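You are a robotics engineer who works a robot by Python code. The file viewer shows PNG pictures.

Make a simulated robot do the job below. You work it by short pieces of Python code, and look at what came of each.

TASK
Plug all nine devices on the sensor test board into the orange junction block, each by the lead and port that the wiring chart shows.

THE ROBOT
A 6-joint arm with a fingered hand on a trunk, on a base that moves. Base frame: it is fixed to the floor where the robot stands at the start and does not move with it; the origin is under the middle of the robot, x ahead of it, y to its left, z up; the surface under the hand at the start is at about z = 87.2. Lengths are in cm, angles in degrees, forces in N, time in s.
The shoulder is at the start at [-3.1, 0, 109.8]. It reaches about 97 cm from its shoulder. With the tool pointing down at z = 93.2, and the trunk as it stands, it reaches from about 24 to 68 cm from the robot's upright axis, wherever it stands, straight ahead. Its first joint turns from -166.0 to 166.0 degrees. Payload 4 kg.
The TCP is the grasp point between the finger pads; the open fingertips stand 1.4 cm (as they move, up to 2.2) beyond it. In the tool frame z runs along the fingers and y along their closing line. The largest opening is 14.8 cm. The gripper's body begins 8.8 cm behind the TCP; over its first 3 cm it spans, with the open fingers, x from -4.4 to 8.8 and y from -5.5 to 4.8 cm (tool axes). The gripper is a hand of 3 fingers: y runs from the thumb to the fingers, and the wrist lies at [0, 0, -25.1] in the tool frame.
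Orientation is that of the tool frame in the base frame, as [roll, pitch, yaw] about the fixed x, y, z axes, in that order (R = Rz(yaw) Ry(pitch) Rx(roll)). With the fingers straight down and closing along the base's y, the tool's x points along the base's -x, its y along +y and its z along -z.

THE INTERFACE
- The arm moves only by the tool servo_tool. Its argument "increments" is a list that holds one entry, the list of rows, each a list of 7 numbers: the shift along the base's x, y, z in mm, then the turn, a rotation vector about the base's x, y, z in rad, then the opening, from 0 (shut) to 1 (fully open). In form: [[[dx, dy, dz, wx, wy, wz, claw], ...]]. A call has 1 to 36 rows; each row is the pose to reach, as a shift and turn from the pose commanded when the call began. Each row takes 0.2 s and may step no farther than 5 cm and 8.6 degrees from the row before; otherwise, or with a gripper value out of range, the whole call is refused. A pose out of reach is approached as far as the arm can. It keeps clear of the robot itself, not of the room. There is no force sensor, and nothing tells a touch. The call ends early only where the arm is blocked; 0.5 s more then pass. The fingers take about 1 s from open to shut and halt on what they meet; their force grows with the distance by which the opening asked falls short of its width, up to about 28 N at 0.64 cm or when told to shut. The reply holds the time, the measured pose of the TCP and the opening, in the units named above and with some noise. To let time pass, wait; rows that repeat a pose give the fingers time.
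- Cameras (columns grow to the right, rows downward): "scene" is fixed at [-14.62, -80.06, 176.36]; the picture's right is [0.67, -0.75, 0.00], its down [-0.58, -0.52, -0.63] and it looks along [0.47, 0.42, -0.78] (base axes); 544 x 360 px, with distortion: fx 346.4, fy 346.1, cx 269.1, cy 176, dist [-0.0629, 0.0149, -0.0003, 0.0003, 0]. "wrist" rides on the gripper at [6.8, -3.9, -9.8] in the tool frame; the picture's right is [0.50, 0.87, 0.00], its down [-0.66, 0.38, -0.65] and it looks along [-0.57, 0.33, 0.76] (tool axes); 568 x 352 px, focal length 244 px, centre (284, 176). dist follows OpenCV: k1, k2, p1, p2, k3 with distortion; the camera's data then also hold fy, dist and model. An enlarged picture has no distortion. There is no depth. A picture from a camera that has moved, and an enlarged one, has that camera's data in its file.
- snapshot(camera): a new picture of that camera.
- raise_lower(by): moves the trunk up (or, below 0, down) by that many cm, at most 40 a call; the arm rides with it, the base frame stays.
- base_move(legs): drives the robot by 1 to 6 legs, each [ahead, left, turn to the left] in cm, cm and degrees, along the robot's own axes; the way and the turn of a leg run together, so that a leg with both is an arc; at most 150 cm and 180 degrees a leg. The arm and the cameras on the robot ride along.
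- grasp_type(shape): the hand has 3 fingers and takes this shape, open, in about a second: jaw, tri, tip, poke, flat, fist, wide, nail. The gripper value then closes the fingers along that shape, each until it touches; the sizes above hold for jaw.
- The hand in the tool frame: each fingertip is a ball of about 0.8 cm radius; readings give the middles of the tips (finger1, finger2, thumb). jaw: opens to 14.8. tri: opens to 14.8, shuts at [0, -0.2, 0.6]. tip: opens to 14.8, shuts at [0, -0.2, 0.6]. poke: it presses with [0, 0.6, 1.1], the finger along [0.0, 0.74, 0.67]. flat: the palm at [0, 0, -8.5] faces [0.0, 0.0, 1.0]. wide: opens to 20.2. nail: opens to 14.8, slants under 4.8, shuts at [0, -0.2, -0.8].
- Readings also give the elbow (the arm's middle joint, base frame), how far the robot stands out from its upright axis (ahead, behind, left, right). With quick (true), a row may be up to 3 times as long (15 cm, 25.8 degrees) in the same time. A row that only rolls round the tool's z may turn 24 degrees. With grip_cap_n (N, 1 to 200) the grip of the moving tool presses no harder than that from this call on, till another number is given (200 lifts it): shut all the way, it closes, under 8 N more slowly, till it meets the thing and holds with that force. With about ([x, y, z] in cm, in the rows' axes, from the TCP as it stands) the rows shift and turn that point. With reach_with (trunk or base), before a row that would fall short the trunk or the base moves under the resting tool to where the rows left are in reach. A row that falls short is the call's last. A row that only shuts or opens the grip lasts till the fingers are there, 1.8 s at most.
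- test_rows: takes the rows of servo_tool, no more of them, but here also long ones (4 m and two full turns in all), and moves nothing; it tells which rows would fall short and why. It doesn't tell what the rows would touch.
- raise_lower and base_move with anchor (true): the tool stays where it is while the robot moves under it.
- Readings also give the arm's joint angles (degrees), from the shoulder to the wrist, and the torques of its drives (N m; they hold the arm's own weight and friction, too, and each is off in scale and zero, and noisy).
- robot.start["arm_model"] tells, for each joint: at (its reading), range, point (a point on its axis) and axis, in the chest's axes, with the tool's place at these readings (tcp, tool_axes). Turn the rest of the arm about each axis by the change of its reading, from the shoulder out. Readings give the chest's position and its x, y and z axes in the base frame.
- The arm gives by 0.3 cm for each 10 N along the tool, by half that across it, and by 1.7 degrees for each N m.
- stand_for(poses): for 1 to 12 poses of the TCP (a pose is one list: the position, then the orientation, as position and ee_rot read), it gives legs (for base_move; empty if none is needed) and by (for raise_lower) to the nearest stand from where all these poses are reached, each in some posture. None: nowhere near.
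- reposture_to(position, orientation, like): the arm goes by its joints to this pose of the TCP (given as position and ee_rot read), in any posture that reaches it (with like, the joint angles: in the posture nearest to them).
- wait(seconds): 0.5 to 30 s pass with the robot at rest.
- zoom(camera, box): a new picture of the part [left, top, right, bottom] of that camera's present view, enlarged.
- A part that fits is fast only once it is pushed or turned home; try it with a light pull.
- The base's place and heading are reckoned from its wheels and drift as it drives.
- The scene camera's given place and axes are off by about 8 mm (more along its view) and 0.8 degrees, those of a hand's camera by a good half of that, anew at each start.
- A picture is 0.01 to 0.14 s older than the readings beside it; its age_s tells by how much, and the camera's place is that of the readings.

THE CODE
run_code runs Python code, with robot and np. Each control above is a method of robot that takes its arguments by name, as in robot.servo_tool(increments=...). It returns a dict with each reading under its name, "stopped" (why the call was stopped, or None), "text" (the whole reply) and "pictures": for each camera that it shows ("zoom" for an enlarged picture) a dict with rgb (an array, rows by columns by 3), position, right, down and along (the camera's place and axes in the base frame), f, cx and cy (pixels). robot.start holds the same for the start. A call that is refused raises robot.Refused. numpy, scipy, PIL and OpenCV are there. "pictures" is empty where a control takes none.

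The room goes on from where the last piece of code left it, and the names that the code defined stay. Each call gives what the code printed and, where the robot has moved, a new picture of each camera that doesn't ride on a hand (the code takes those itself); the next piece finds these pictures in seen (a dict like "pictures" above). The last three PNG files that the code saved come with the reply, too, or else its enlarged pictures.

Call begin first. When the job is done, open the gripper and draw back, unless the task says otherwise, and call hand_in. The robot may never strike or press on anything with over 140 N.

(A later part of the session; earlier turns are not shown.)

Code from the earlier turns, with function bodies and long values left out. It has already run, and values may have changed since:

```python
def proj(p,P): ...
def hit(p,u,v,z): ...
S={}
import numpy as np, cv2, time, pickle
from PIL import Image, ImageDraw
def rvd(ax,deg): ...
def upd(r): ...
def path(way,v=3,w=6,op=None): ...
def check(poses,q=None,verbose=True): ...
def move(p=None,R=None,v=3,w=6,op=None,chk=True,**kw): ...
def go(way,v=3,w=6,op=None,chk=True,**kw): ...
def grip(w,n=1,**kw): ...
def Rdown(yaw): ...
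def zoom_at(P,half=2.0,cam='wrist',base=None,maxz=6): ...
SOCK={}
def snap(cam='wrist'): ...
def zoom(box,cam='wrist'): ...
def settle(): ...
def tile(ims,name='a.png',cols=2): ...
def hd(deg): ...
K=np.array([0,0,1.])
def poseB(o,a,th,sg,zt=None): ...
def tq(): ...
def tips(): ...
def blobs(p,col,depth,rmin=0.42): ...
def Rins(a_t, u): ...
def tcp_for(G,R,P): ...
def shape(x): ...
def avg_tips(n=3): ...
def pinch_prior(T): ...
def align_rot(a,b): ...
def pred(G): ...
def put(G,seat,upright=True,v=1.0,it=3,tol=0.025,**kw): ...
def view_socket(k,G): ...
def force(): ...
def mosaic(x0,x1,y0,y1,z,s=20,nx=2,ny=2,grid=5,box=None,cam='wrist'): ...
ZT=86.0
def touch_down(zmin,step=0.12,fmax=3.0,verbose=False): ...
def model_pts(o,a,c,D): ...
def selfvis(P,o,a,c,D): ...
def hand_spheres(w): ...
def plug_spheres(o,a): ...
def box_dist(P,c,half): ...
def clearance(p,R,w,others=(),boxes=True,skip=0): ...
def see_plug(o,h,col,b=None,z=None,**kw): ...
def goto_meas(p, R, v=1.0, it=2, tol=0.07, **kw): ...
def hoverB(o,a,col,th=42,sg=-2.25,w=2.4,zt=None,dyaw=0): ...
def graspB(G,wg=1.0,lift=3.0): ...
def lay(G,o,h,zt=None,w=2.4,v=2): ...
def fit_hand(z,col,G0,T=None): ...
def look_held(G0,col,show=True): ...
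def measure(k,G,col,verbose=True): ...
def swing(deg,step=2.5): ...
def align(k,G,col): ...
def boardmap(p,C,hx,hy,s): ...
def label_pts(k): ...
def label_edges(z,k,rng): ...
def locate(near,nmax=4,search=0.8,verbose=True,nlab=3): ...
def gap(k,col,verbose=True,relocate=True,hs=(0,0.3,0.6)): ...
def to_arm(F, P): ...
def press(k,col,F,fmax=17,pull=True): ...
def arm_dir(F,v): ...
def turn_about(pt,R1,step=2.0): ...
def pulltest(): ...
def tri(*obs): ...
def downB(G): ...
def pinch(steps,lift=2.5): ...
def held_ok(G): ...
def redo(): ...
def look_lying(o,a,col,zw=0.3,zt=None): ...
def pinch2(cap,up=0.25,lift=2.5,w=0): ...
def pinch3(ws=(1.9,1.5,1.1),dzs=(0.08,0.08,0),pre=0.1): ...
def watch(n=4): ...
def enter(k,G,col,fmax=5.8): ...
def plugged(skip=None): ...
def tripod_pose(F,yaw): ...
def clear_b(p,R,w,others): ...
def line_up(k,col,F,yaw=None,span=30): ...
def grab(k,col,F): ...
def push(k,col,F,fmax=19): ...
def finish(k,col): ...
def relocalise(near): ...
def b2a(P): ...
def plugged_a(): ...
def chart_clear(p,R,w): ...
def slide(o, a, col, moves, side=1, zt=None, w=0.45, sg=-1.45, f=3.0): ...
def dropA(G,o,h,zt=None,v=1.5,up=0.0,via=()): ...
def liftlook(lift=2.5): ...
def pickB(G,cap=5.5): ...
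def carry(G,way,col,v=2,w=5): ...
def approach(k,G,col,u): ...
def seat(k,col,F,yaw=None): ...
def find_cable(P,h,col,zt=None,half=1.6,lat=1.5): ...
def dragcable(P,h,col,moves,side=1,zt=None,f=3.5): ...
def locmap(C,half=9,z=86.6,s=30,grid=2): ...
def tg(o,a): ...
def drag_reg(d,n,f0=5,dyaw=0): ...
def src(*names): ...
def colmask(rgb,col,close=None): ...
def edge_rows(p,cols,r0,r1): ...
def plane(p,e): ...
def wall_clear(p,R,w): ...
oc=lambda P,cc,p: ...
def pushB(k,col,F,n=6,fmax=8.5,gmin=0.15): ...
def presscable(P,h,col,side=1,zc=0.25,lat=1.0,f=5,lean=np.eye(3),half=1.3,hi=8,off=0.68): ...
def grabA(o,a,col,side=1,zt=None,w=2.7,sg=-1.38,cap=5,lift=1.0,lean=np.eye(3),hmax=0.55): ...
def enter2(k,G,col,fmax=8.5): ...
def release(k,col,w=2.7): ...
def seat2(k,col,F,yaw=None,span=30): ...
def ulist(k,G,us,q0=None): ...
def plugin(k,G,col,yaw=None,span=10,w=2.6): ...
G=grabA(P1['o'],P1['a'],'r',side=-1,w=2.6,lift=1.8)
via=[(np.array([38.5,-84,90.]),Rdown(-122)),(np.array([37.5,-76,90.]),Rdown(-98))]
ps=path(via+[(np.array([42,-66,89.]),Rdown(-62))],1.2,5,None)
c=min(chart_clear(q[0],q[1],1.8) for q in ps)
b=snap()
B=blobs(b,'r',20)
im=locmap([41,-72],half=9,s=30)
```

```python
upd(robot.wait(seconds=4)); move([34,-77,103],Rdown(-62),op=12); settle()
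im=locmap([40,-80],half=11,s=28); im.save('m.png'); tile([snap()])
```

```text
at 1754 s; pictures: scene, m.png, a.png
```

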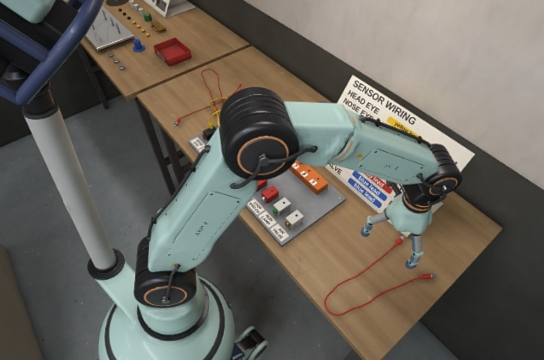

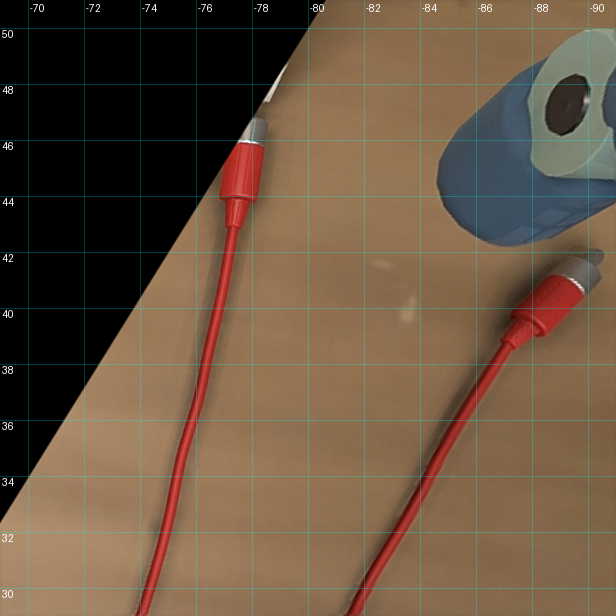

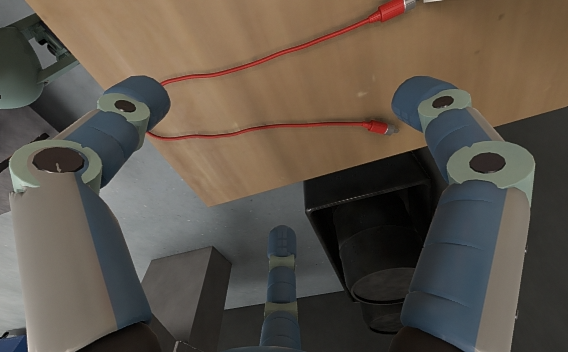

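```python
o=np.array([46.8,-77.9,86.68]); p,R=poseB(o,hd(-8),39,-2.15); p1,R1=poseB(o,hd(35),39,-2.15)
print(chart_clear(p,R,2.4),chart_clear(p+[0,0,6],R,2.4))
way=[(p+[-6,0,12],R1),(p+[-3,0,8],R)]; ps=path(way,3,6,3); print(check(ps,verbose=False),min(chart_clear(q[0],q[1],3) for q in ps))
```

```text
1.73 3.88
(np.float64(5.523213441128652e-09), np.float64(9.434582163108217), array([ 44.489,  23.881,   0.   , 121.417, 117.533,  36.628,  37.061])) 7.26
at 1754 s; pictures: none, as the robot has not moved
```

```python
go(way,op=3); G=hoverB(o,hd(-8),'r',th=39,sg=-2.15); G=pickB(G); tile([G['im0'],G['im'],G['b']])
ulist('P9',G,[60,90,120,140,160,180,220])
```

```text
lying [ 46.97 -78.04  86.7 ] head -7.6 az -0.0 inl 32 39
Traceback (most recent call last):
  File "code211", line 1, in <module>
    go(way,op=3); G=hoverB(o,hd(-8),'r',th=39,sg=-2.15); G=pickB(G); tile([G['im0'],G['im'],G['b']])
                    ~~~~~~^^^^^^^^^^^^^^^^^^^^^^^^^^^^^
  File "code74", line 6, in look_lying
    tile([G['im'],G['b']]); raise RuntimeError('poor fit of the lying plug')
                            ^^^^^^^^^^^^^^^^^^^^^^^^^^^^^^^^^^^^^^^^^^^^^^^^
RuntimeError: poor fit of the lying plug
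at 1762 s; pictures: scene, a.png
```

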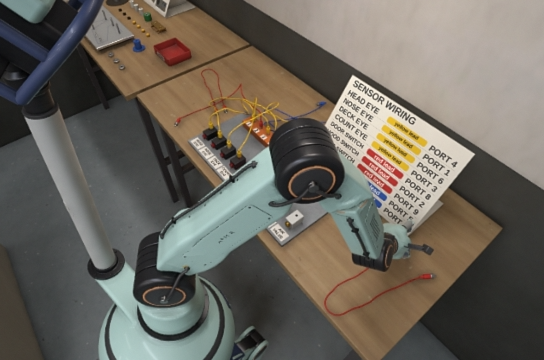

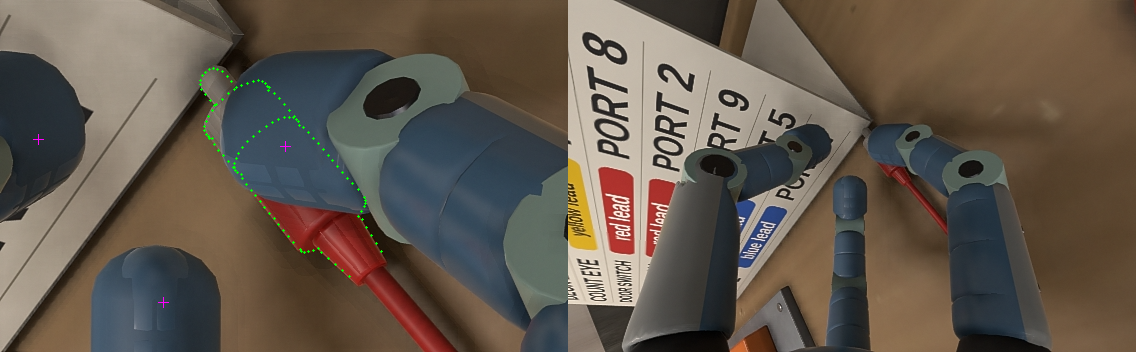

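```python
G=pickB(dict(wo=np.array([46.97,-78.04,86.7]),wa=hd(-7.6))); tile([G['im0'],G['im'],G['b']])
ulist('P9',G,[60,90,120,140,160,180,220])
```

```text
lying [ 46.97 -78.07  86.7 ] head -9.2 az -0.0 inl 69 86
touch True rel [-0.11  0.1  -0.16] dz 0.02 [ 1.6 -0.4  5.6]
pinch 1.37 [ 1.4   0.55  0.51 -1.3   0.61  0.54 -0.01 -1.19  0.47]
   up 1.24 [ 1.26  0.44  0.53 -1.25  0.51  0.52  0.05 -0.97  0.44]
inl 51 54 spread 0.01 plug o [ 0.007 -0.757  2.433] a [ 0.001 -0.636  0.772] tilt 39.5 | tips s [-2.228 -2.284 -1.403] dist [1.288 1.277 1.433]
   held: s -2.26 off 0.26 colour 1.00
60 plugs 1.12 blk 0.62 chart -0.5 q [-12.  45.   0.  72. -30.  85. 143.] 0.0
90 plugs 0.14 blk 0.62 chart 4.57 q [-16.  35.   0.  93. -45.  65. 134.] 0.0
120 plugs 2.64 blk 0.62 chart 8.15 q [-16.  26.   0. 113. -67.  45. 130.] 0.0
140 plugs 4.05 blk 0.62 chart 8.49 q [-13.  20.   0. 123. -89.  32. 133.] 0.0
160 plugs 4.08 blk 0.62 chart 8.85 q [  -6.   17.    0.  130. -126.   21.  147.] 0.0
180 plugs 4.84 blk 0.62 chart 8.84 q [   4.   16.    0.  132.  164.   16. -168.] 0.5
220 plugs 6.24 blk 0.62 chart 8.13 q [  18.   22.    0.  121.   83.   35. -132.] 0.0
at 1774 s; pictures: scene, a.png
```

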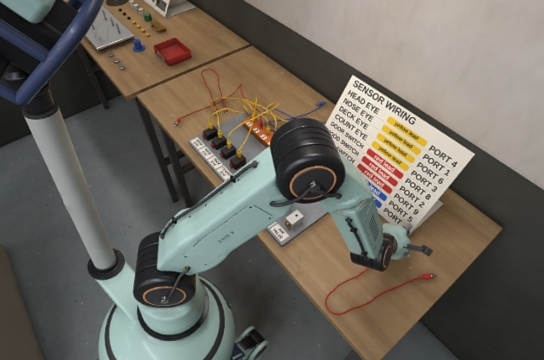

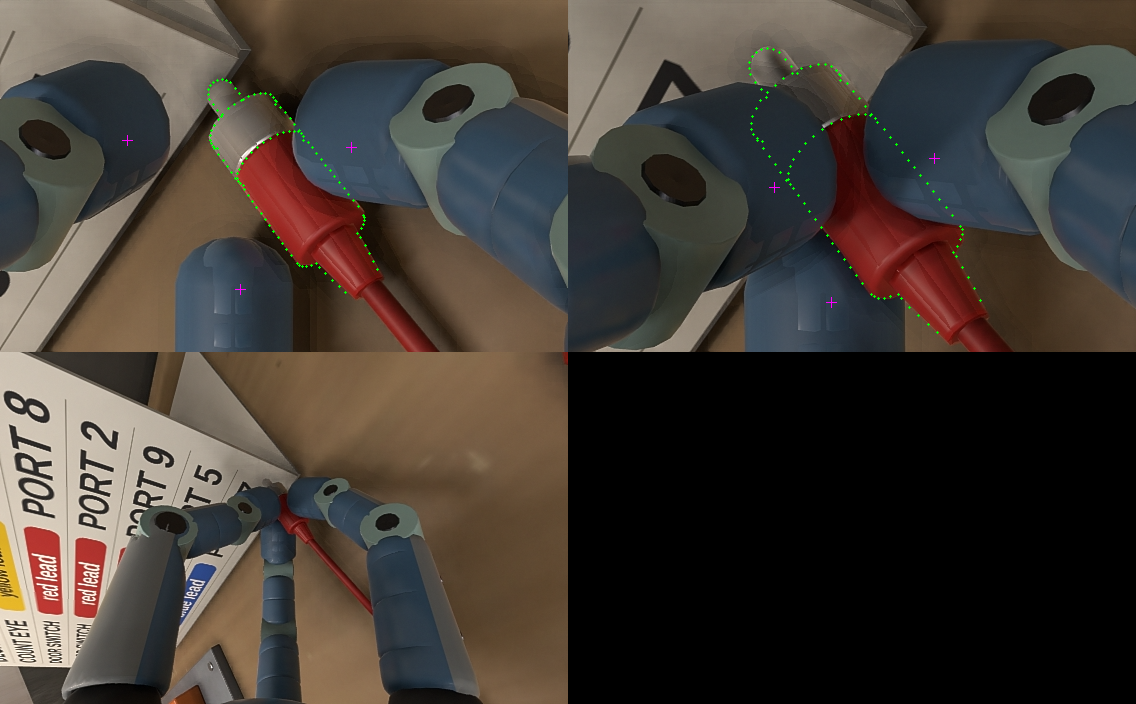

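```python
u=135; R=Rins(G['a'],u); D=b2a(SOCK['P9'])
way=[(S['cp']+[-3,1,5],S['cR']),(np.array([39,-66,106.]),rvd(K,45)@S['cR']),(np.array([37,-45,120.]),Rdown(-90)),(np.array([38,-29,118.]),Rdown(-60)),(tcp_for(G,R,D+[-1,0,9]),R)]
ps=path(way,2.5,6,None); print(check(ps,verbose=False),min(chart_clear(q[0],q[1],1.1) for q in ps))
G=carry(G,way[:1],'r'); go(way[1:3],2.5,6); G=carry(G,way[3:4],'r'); tile([G['im'],G['b'],zoom([250,120,490,340],'scene')])
```

```text
(np.float64(9.723832690977633e-10), np.float64(10.156761457480819), array([-14.986,  10.095,   0.   , 119.956, -66.369,  39.13 , 112.002])) 4.12
  tilt 41 48 56   held: s -2.23 off 0.23 colour 1.00
  tilt 41 44 53   held: s -2.28 off 0.31 colour 1.00
at 1784 s; pictures: scene, a.png
```

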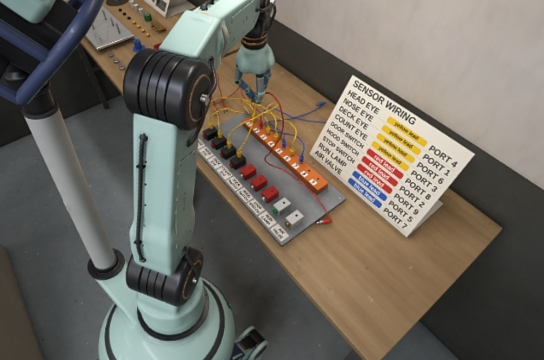

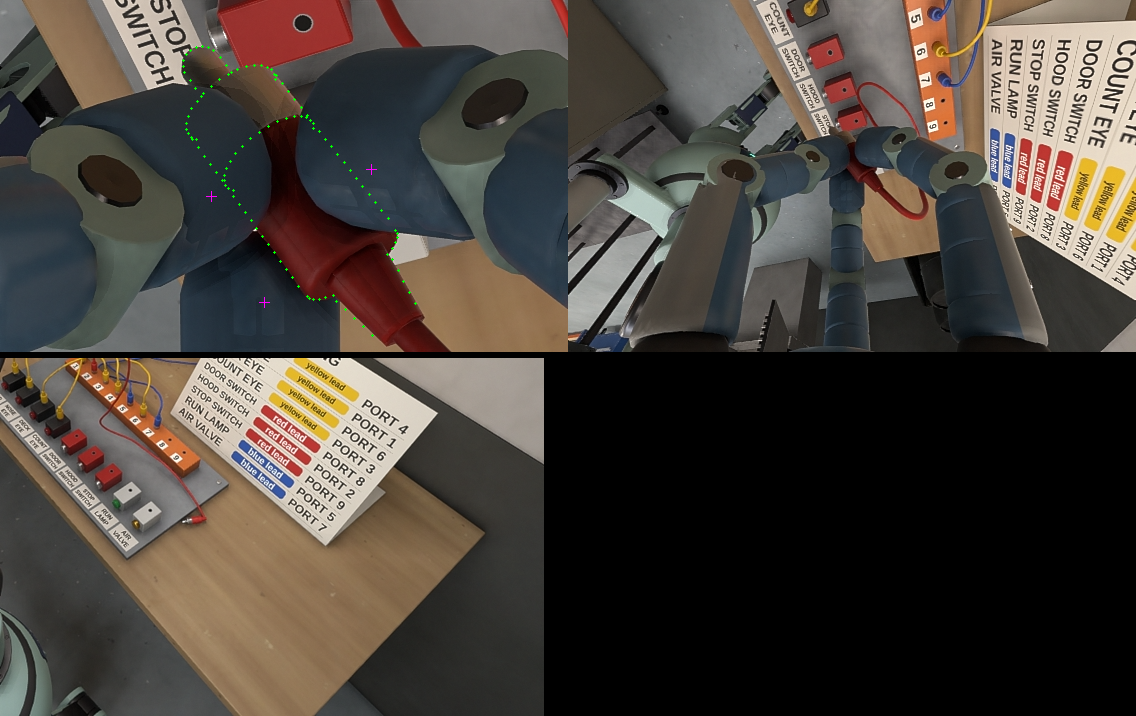

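```python
Ra=Rins(G['a'],110)
way=[(np.array([36,-48,130.]),Ra),(np.array([35,-68,134.]),Ra),(np.array([37,-68,116.]),Ra),(tcp_for(G,R,D+[-2,-2,10]),R)]
ps=path(way,2.5,6,None); print(check(ps,verbose=False),min(chart_clear(q[0],q[1],1.1) for q in ps))
G=carry(G,way[:2],'r'); s0=zoom([250,60,490,340],'scene'); G=carry(G,way[2:3],'r'); s1=zoom([250,120,490,340],'scene'); tile([s0,s1,G['b']])
```

```text
(np.float64(4.46041302921252e-08), np.float64(4.213156177788815), array([-12.417,   7.228,   0.   , 122.144, -66.222,  37.594, 109.721])) 13.27
  tilt 44 50 57   held: s -2.19 off 0.24 colour 1.00
  tilt 44 52 56   held: s -2.23 off 0.27 colour 1.00
  tilt 46 50 55   held: s -2.23 off 0.38 colour 1.00
at 1798 s; pictures: scene, a.png
```

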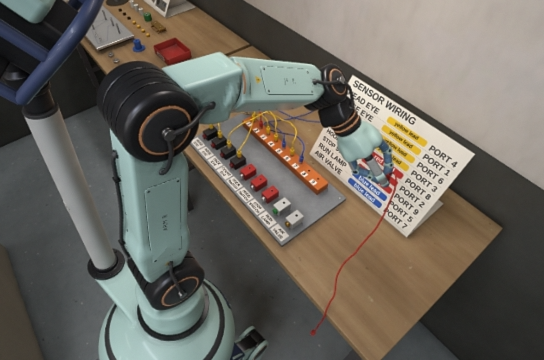

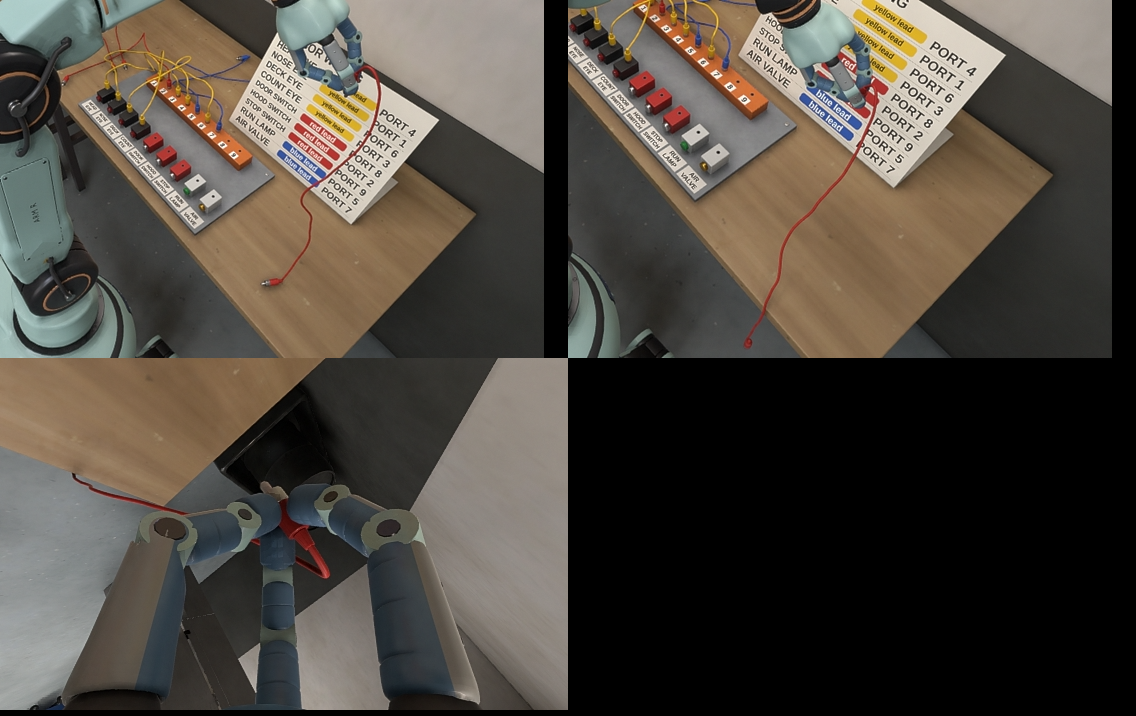

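```python
way=[(np.array([36,-66,135.]),Ra)]
G=carry(G,way,'r',v=1.2); s0=zoom([250,60,490,360],'scene')
G=carry(G,[(np.array([38,-50,131.]),Ra)],'r',v=1.2); s1=zoom([250,60,490,360],'scene')
tile([s0,s1,G['b'],G['im']])
```

```text
tilt 49 48 54   held: s -2.31 off 0.49 colour 1.00
  tilt 49 50 55   held: s -2.31 off 0.47 colour 1.00
at 1808 s; pictures: scene, a.png
```

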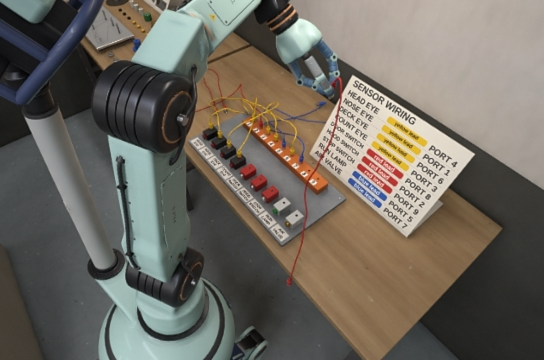

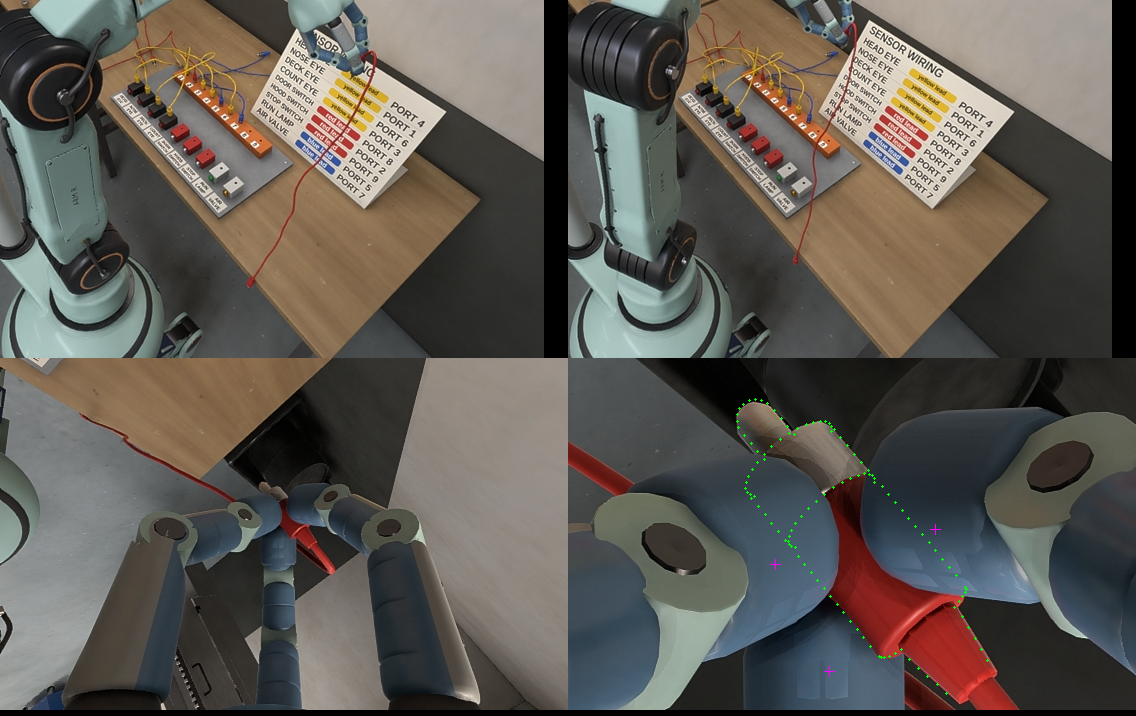

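```python
G=carry(G,[(np.array([46,-47,137.]),Ra)],'r',v=1.2); tile([zoom([250,130,400,310],'scene'),G['b'],G['im']])
```

```text
tilt 50 52 57   held: s -2.28 off 0.51 colour 1.00
at 1811 s; pictures: scene, a.png
```

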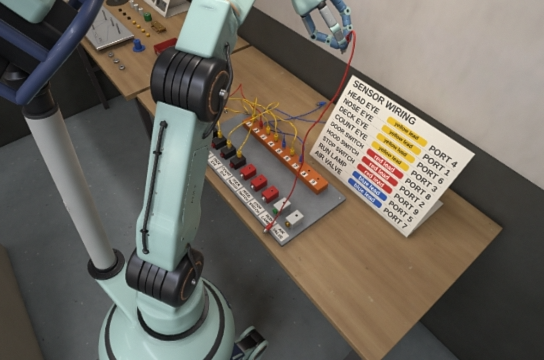

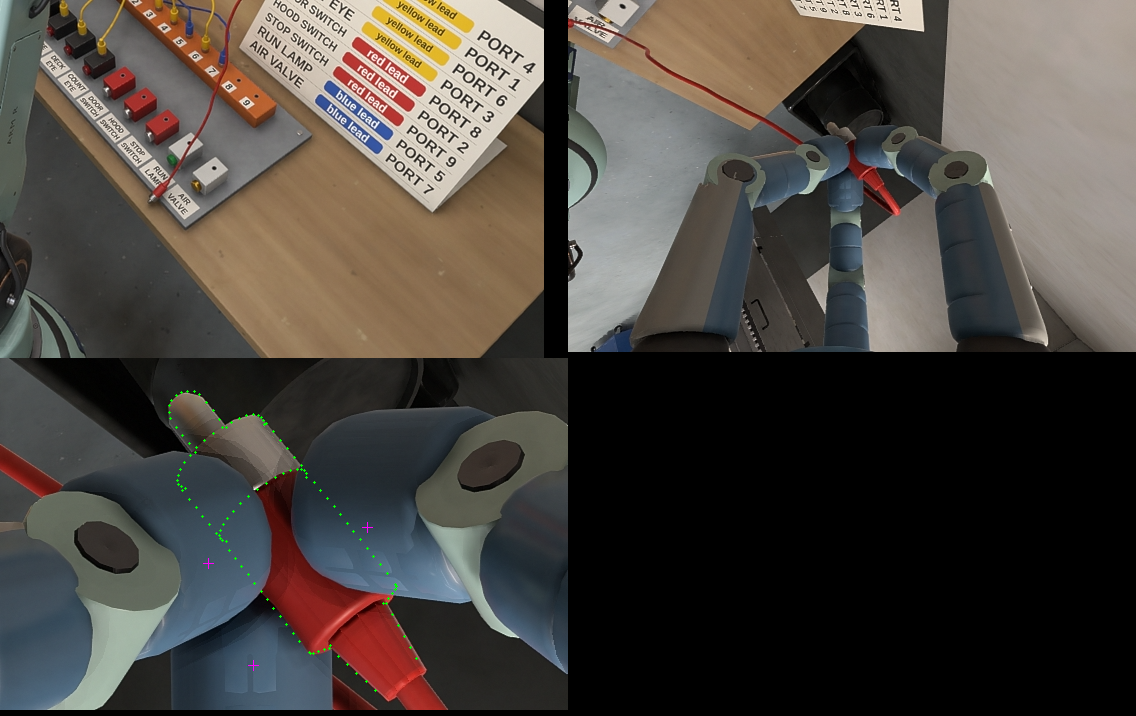

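```python
Ra=Rins(G['a'],125)
way=[(np.array([50,-66,135.]),Ra)]
print(check(path(way,2,5,None),verbose=False)); G=carry(G,way,'r',v=1.5); tile([zoom([250,130,430,310],'scene'),G['b']])
```

```text
(np.float64(2.8314460778100196e-09), np.float64(3.1913563870269854), array([  3.214,  10.843,   0.   ,  64.409, -44.603,  74.195,  59.75 ]))
  tilt 49 51 55   held: s -2.27 off 0.50 colour 1.00
at 1816 s; pictures: scene, a.png
```

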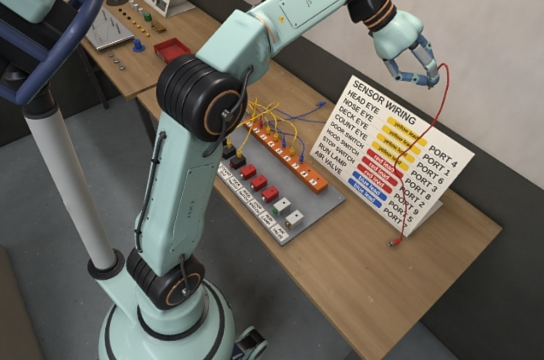

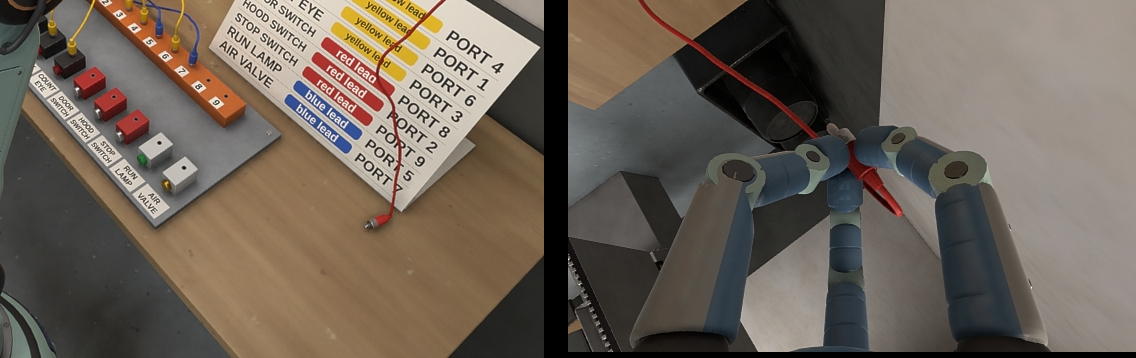

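```python
ulist('P9',G,[-120,-105,-90])
u=-105; R=Rins(G['a'],u)
way=[(np.array([46,-50,128.]),Rins(G['a'],160)),(np.array([42,-35,123.]),Rins(G['a'],205)),(np.array([40,-31,115.]),Rins(G['a'],250)),(tcp_for(G,R,D+[-2,0,10]),R)]
ps=path(way,2,5,None); print(check(ps,verbose=False),min(chart_clear(q[0],q[1],1.1) for q in ps))
G=carry(G,way[:3],'r',v=1.5); tile([zoom([220,80,430,270],'scene'),G['b']])
```

```text
-120 plugs 6.73 blk 0.39 chart 7.99 q [  23.   28.    0.  117.   83.   50. -151.] 0.0
-105 plugs 7.03 blk 0.39 chart 7.15 q [  24.   32.    0.  107.   68.   59. -147.] 0.0
-90 plugs 7.15 blk 0.39 chart 6.53 q [  24.   38.    0.   95.   56.   69. -146.] 0.0
(np.float64(1.516372241574084e-08), np.float64(18.001589715142636), array([  26.027,   19.82 ,    0.   ,  108.833,   61.826,   64.791, -137.284])) 11.42
  tilt 50 47 56   held: s -2.30 off 0.42 colour 1.00
  tilt 50 50 56   held: s -2.28 off 0.52 colour 1.00
  tilt 51 46 52   held: s -2.34 off 0.56 colour 0.75
at 1826 s; pictures: scene, a.png
```

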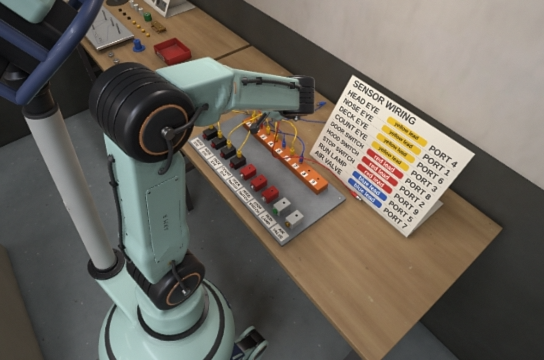

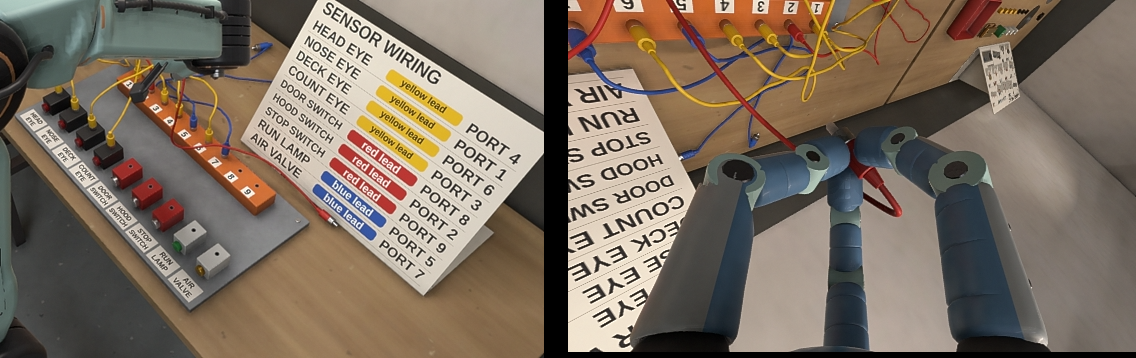

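```python
Rr=Rins(G['a'],-110)
way=[(np.array([30,-42,115.]),Rr),(np.array([27,-56,115.]),Rr)]
ps=path(way,2,5,None); print(check(ps,verbose=False))
go(way[:1],2,5); G=carry(G,way[1:],'r',v=2); tile([zoom([220,100,430,290],'scene'),G['b']])
```

```text
(np.float64(1.0466501998310898e-08), np.float64(3.80977687063179), array([  51.635,   -2.162,    0.   ,  120.699,   52.78 ,   86.422, -138.136]))
  tilt 63 48 54   held: s -2.25 off 0.87 colour 0.00
Traceback (most recent call last):
  File "code219", line 4, in <module>
    go(way[:1],2,5); G=carry(G,way[1:],'r',v=2); tile([zoom([220,100,430,290],'scene'),G['b']])
                       ~~~~~^^^^^^^^^^^^^^^^^^^
RuntimeError: plug not held
at 1831 s; pictures: scene, a.png
```

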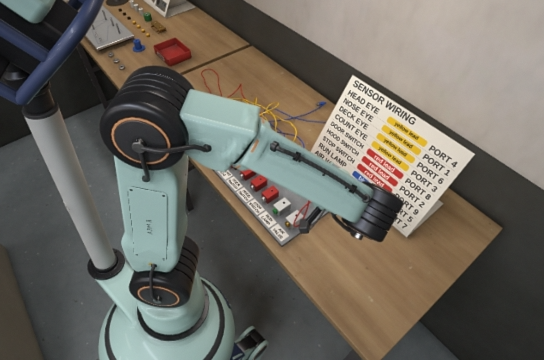

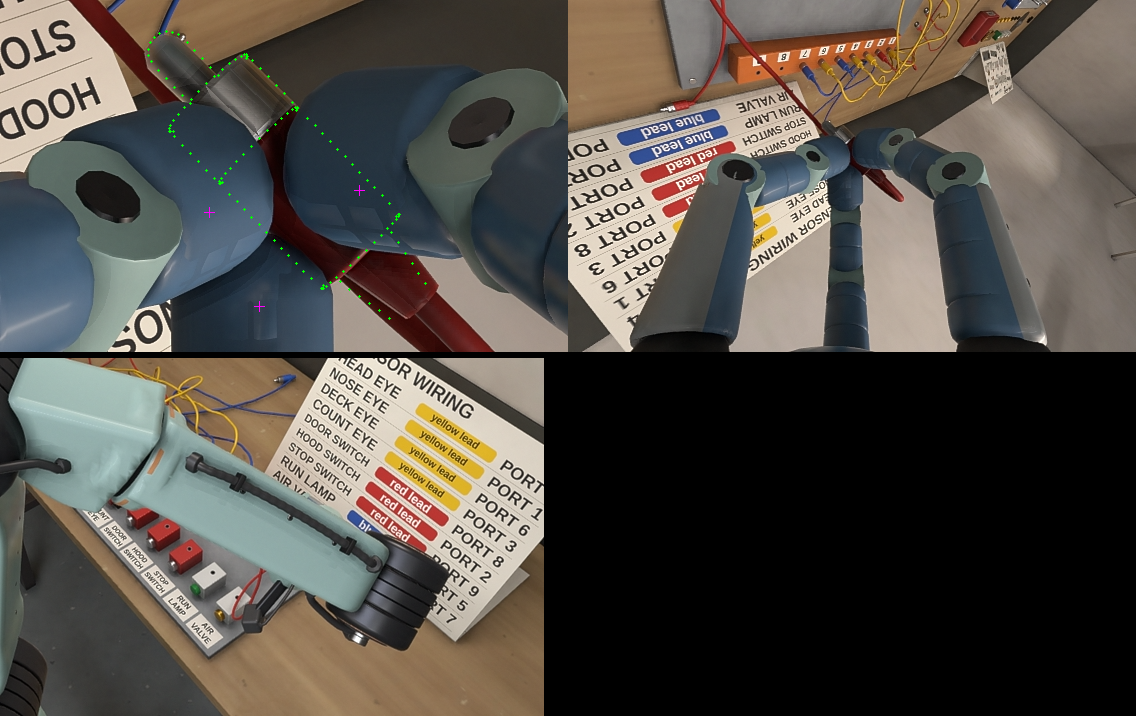

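```python
G=S['Glast']; th=np.degrees(np.arccos(G['a'][2])); print(th)
o=np.array([32,-78,86.68]); p,R=poseB(o,hd(-105),60,-2.2); print(p,chart_clear(p,R,1.1))
go([(p+[-1,6,14],R),(p+[0,0,3],R)],v=2.5,w=6); settle(); G=look_held(G,'r')
S['tq0']=tq(); print(touch_down(p[2]-0.5,step=0.25,fmax=3),S['p']-p); move(S['cp']+[0,0,0.1],None); grip(2.6,3,grip_cap_n=200); im0=snap(); move(S['cp']+[0,0,8],None,v=1.5)
move([33,-68,108],rvd([0,1,0],5)@Rdown(60),op=14.8); upd(robot.wait(seconds=2)); settle()
im=mosaic(22,56,-94,-40,86.6,s=20,nx=2,ny=2,grid=2); im.save('m.png'); tile([G['im'],im0])
```

```text
63.47000804092326
[ 32.455 -76.3    87.747] 10.61
inl 9 10 spread 1.62 plug o [ 0.058 -0.914  1.968] a [ 0.059 -0.946  0.319] tilt 71.4 | tips s [-1.793 -2.054  0.035] dist [1.353 1.398 1.509]
True [-0.005  0.19  -0.147]
at 1852 s; pictures: scene, m.png, a.png
```

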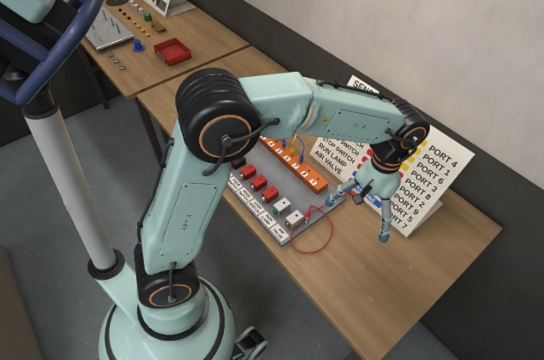

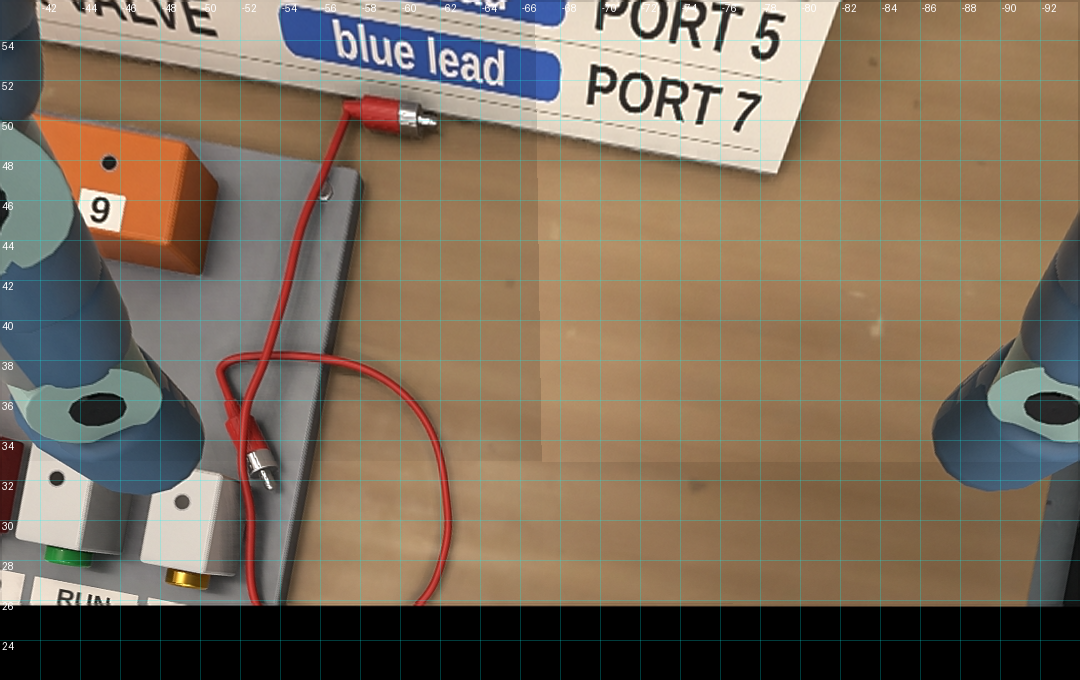

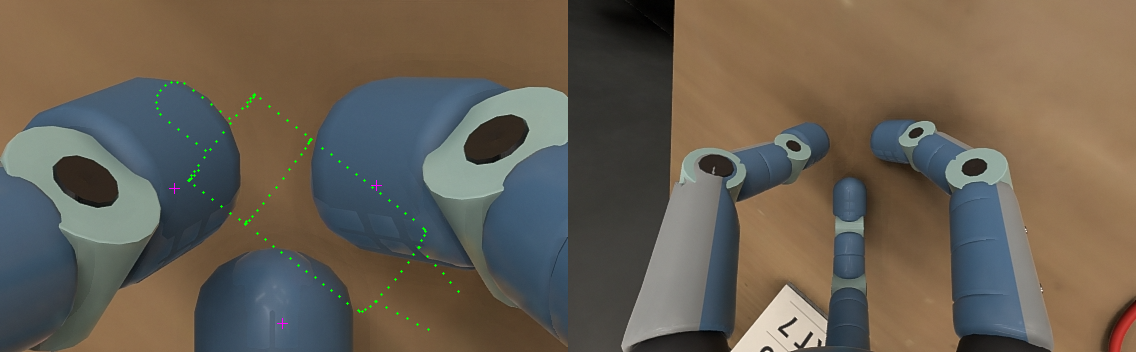

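```python
def rake_start(T,h,wk=5.5,lean=20,out=None,zt=None):
    # thumb tip lands at T, raking will go toward heading h (fingers lead)
    zt=ZT if zt is None else zt
    Rk=(np.eye(3) if out is None else out)@rvd(hd(h-90),lean)@Rdown(h); T0=np.array([T[0],T[1],zt+0.8]); p0=T0-Rk@np.array([0,-(wk/2+0.8),0.6])
    print('clear',{k:v for k,v in clearance(p0,Rk,wk,plugged_a()).items() if v<3},'chart',chart_clear(p0,Rk,wk),'wall',wall_clear(p0,Rk,wk))
    move(p0+[0,0,10],Rk,op=wk,grip_cap_n=200,w=8); move(p0+[0,0,2.5],Rk,v=1.5); settle()
    z=zoom_at(T0,4.5); im=Image.fromarray(np.asarray(z['rgb']).astype(np.uint8)); d=ImageDraw.Draw(im)
    Tt=S['p']+S['R']@tips()[2]; c=proj(z,np.array([[Tt[0]+0.8*np.cos(t),Tt[1]+0.8*np.sin(t),zt+0.3] for t in np.linspace(0,6.3,30)])); d.line([tuple(q) for q in c],fill=(0,255,0)); S['rk']=p0; return im
def rake_down():
    move(S['cp']+[0,0,-1.7],None,v=0.6); print(touch_down(S['rk'][2]-0.6,step=0.12,fmax=2.5),S['p']-S['rk'])
move([31,-66,106],Rdown(-20),op=5.5,w=8)
im=rake_start([30.5,-60.2],-98); tile([im,snap()])
```

```text
clear {'board': 1.86, 'blk': 2.45} chart 14.08 wall 41.53
at 1859 s; pictures: scene, a.png
```

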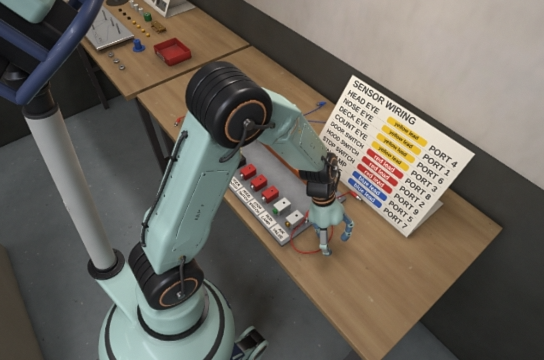

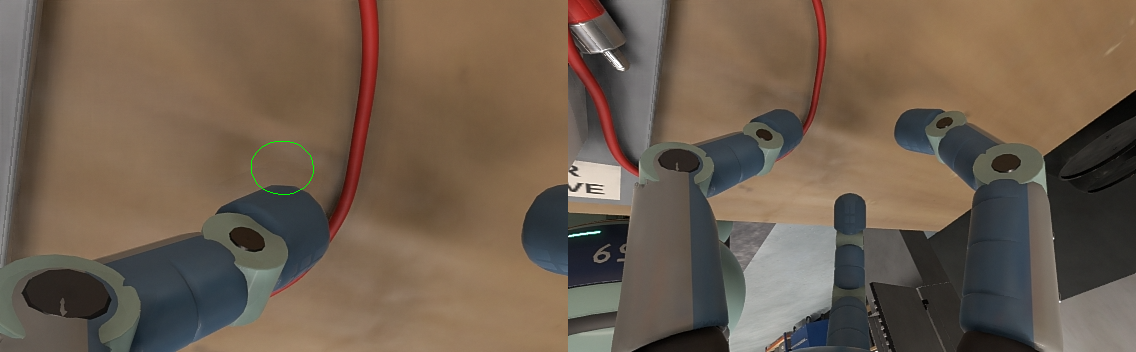

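```python
rake_down(); drag_reg([-1.5,-8],9,f0=2.5); im0=snap(); drag_reg([-1.5,-7],8,f0=2.5); s0=zoom([260,170,420,300],'scene'); drag_reg([-1.5,-7],8,f0=2.5)
tile([im0,snap(),s0,zoom([260,170,420,300],'scene')])
```

```text
True [-0.144  0.08   0.132]
drag [ 28.48 -71.2   88.66] [0.3 2.2 2.1]
drag [ 26.93 -78.32  88.71] [0.1 2.2 0.7]
drag [ 25.56 -85.14  88.72] [0.8 4.7 1.9]
at 1881 s; pictures: scene, a.png
```

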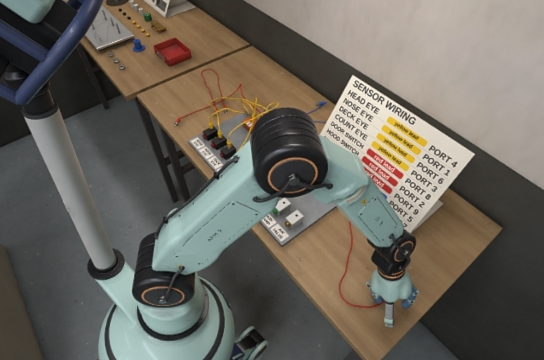

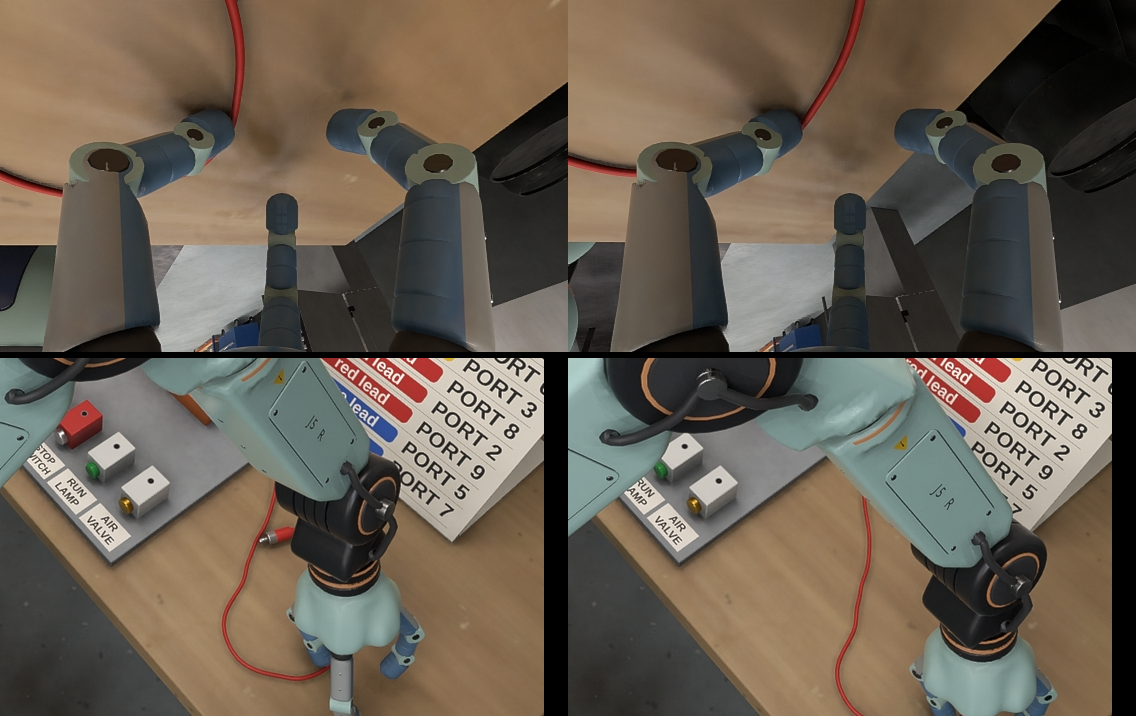

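```python
move(S['cp']+[0,0.8,0.3],None,v=0.4); move(S['cp']+[0,0,1.5],None,v=0.5); move(S['cp']+[0,2,10],None,v=2)
go([([30,-76,106],Rdown(-20)),([31,-70,110],rvd([0,1,0],5)@Rdown(60))],op=14.8,w=8); upd(robot.wait(seconds=1)); settle()
im=mosaic(20,56,-94,-46,86.6,s=22,nx=2,ny=2,grid=2); im.save('m.png')
```

```text
at 1892 s; pictures: scene, m.png
```

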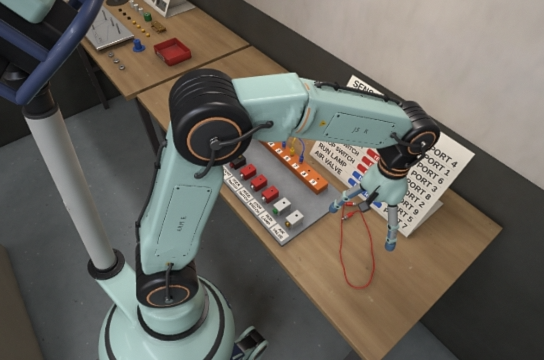

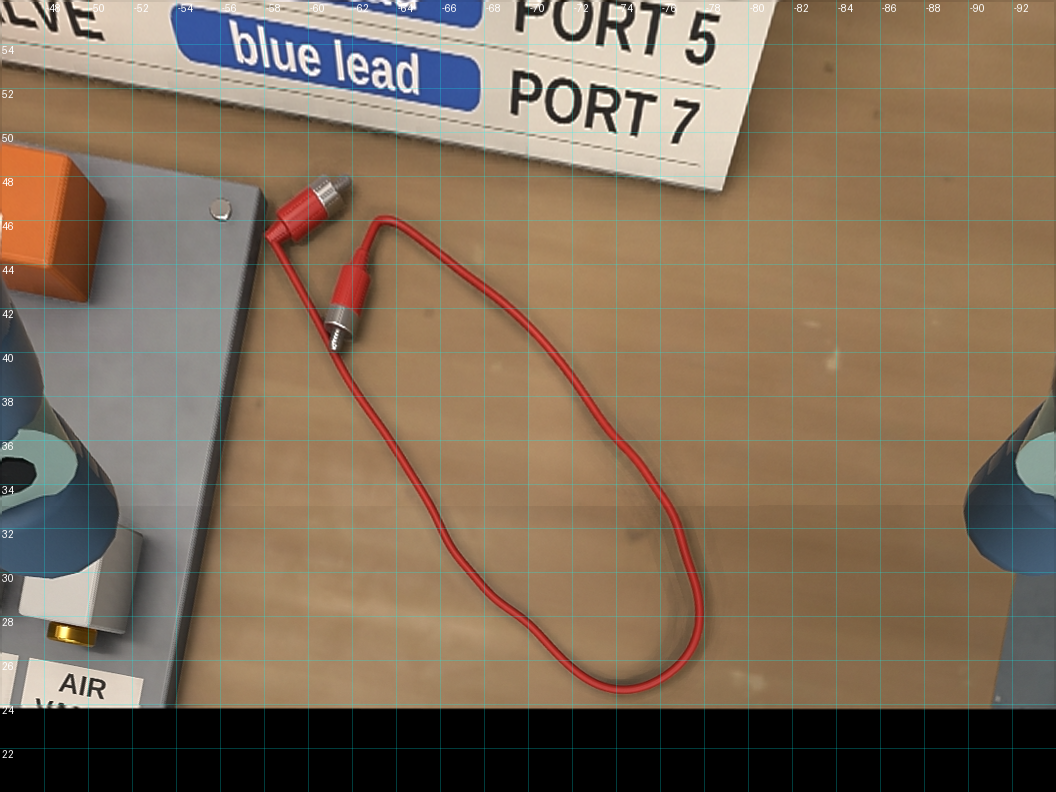

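```python
move([28,-74,106],Rdown(-40),op=5.5,w=8)
im=rake_start([26.7,-74.3],-128); tile([im,snap()])
```

```text
clear {} chart 13.82 wall 41.48
at 1900 s; pictures: scene, a.png
```

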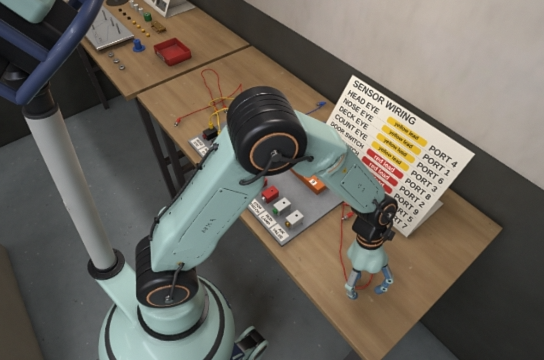

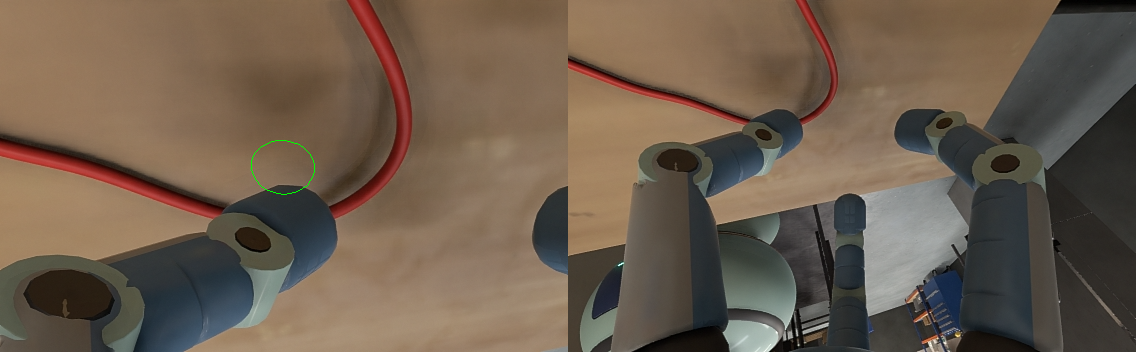

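```python
rake_down(); drag_reg([-4.7,-5.3],9,f0=2.5); drag_reg([-4.7,-5.3],9,f0=2.5)
move(S['cp']+[0.5,0.6,0.3],None,v=0.4); move(S['cp']+[0,0,1.5],None,v=0.5); move(S['cp']+[2,2,10],None,v=2)
go([([26,-78,106],Rdown(-20)),([27,-72,110],rvd([0,1,0],5)@Rdown(60))],op=14.8,w=8); upd(robot.wait(seconds=1)); settle()
im=mosaic(14,52,-94,-48,86.6,s=22,nx=2,ny=2,grid=2); im.save('m.png')
```

```text
True [-0.193  0.017  0.132]
drag [ 20.11 -82.19  88.56] [1.  1.5 1.9]
drag [ 15.32 -87.4   88.71] [1.6 2.  3. ]
at 1927 s; pictures: scene, m.png
```

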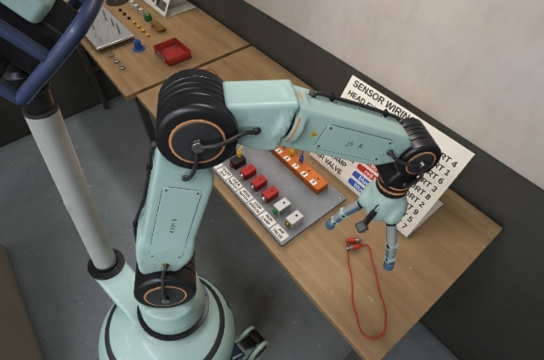

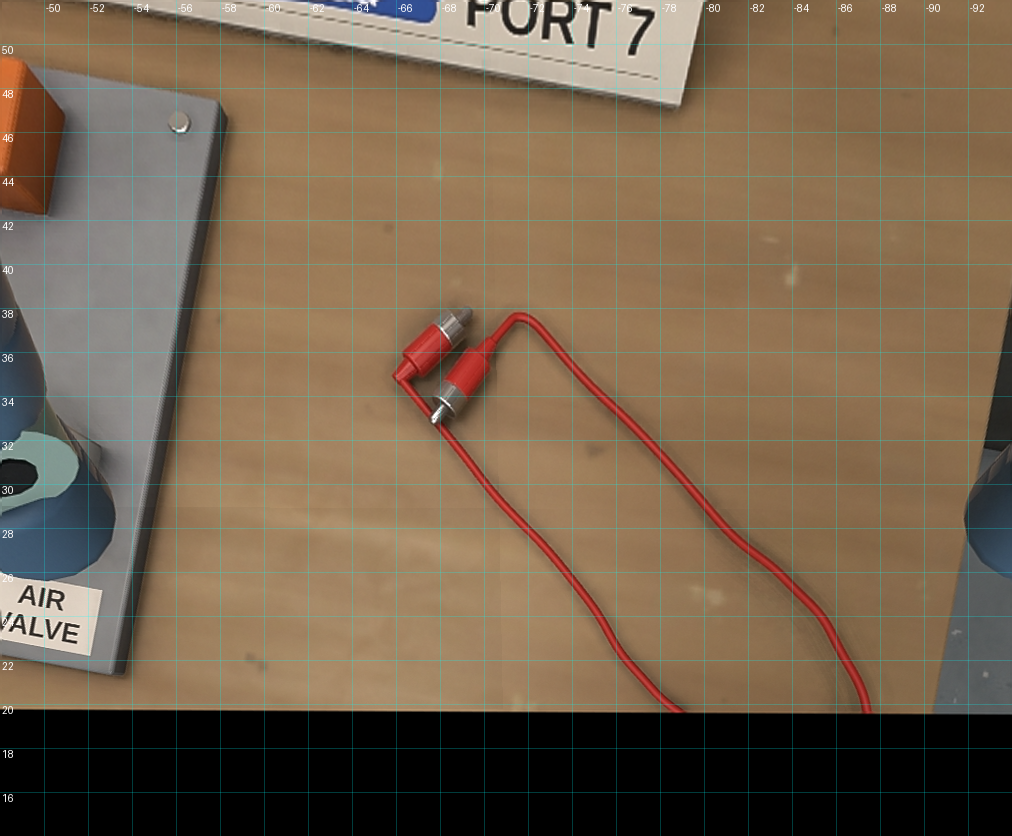

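```python
move([33,-74,104],Rdown(-10),op=5.5,w=8)
im=rake_start([33.3,-73.2],-45); rake_down(); drag_reg([3.0,-3.3],6,f0=2.5); drag_reg([3.0,-3.3],6,f0=2.5); im1=snap(); print(chart_clear(S['p'],S['R'],5.5))
move(S['cp']+[-0.5,0.5,0.3],None,v=0.4); move(S['cp']+[0,0,1.5],None,v=0.5); move(S['cp']+[-4,2,10],None,v=2)
move([28,-72,108],rvd([0,1,0],5)@Rdown(50),op=14.8,w=8); upd(robot.wait(seconds=2)); settle()
m=mosaic(18,52,-94,-52,86.6,s=22,nx=2,ny=2,grid=2); m.save('m.png'); tile([im,im1])
```

```text
clear {} chart 8.85 wall 37.94
True [-0.204 -0.046  0.002]
drag [ 38.35 -78.81  88.62] [-0.3  1.9  2.1]
drag [ 41.2  -81.91  88.61] [-0.8  2.2  2.1]
2.64
at 1955 s; pictures: scene, m.png, a.png
```

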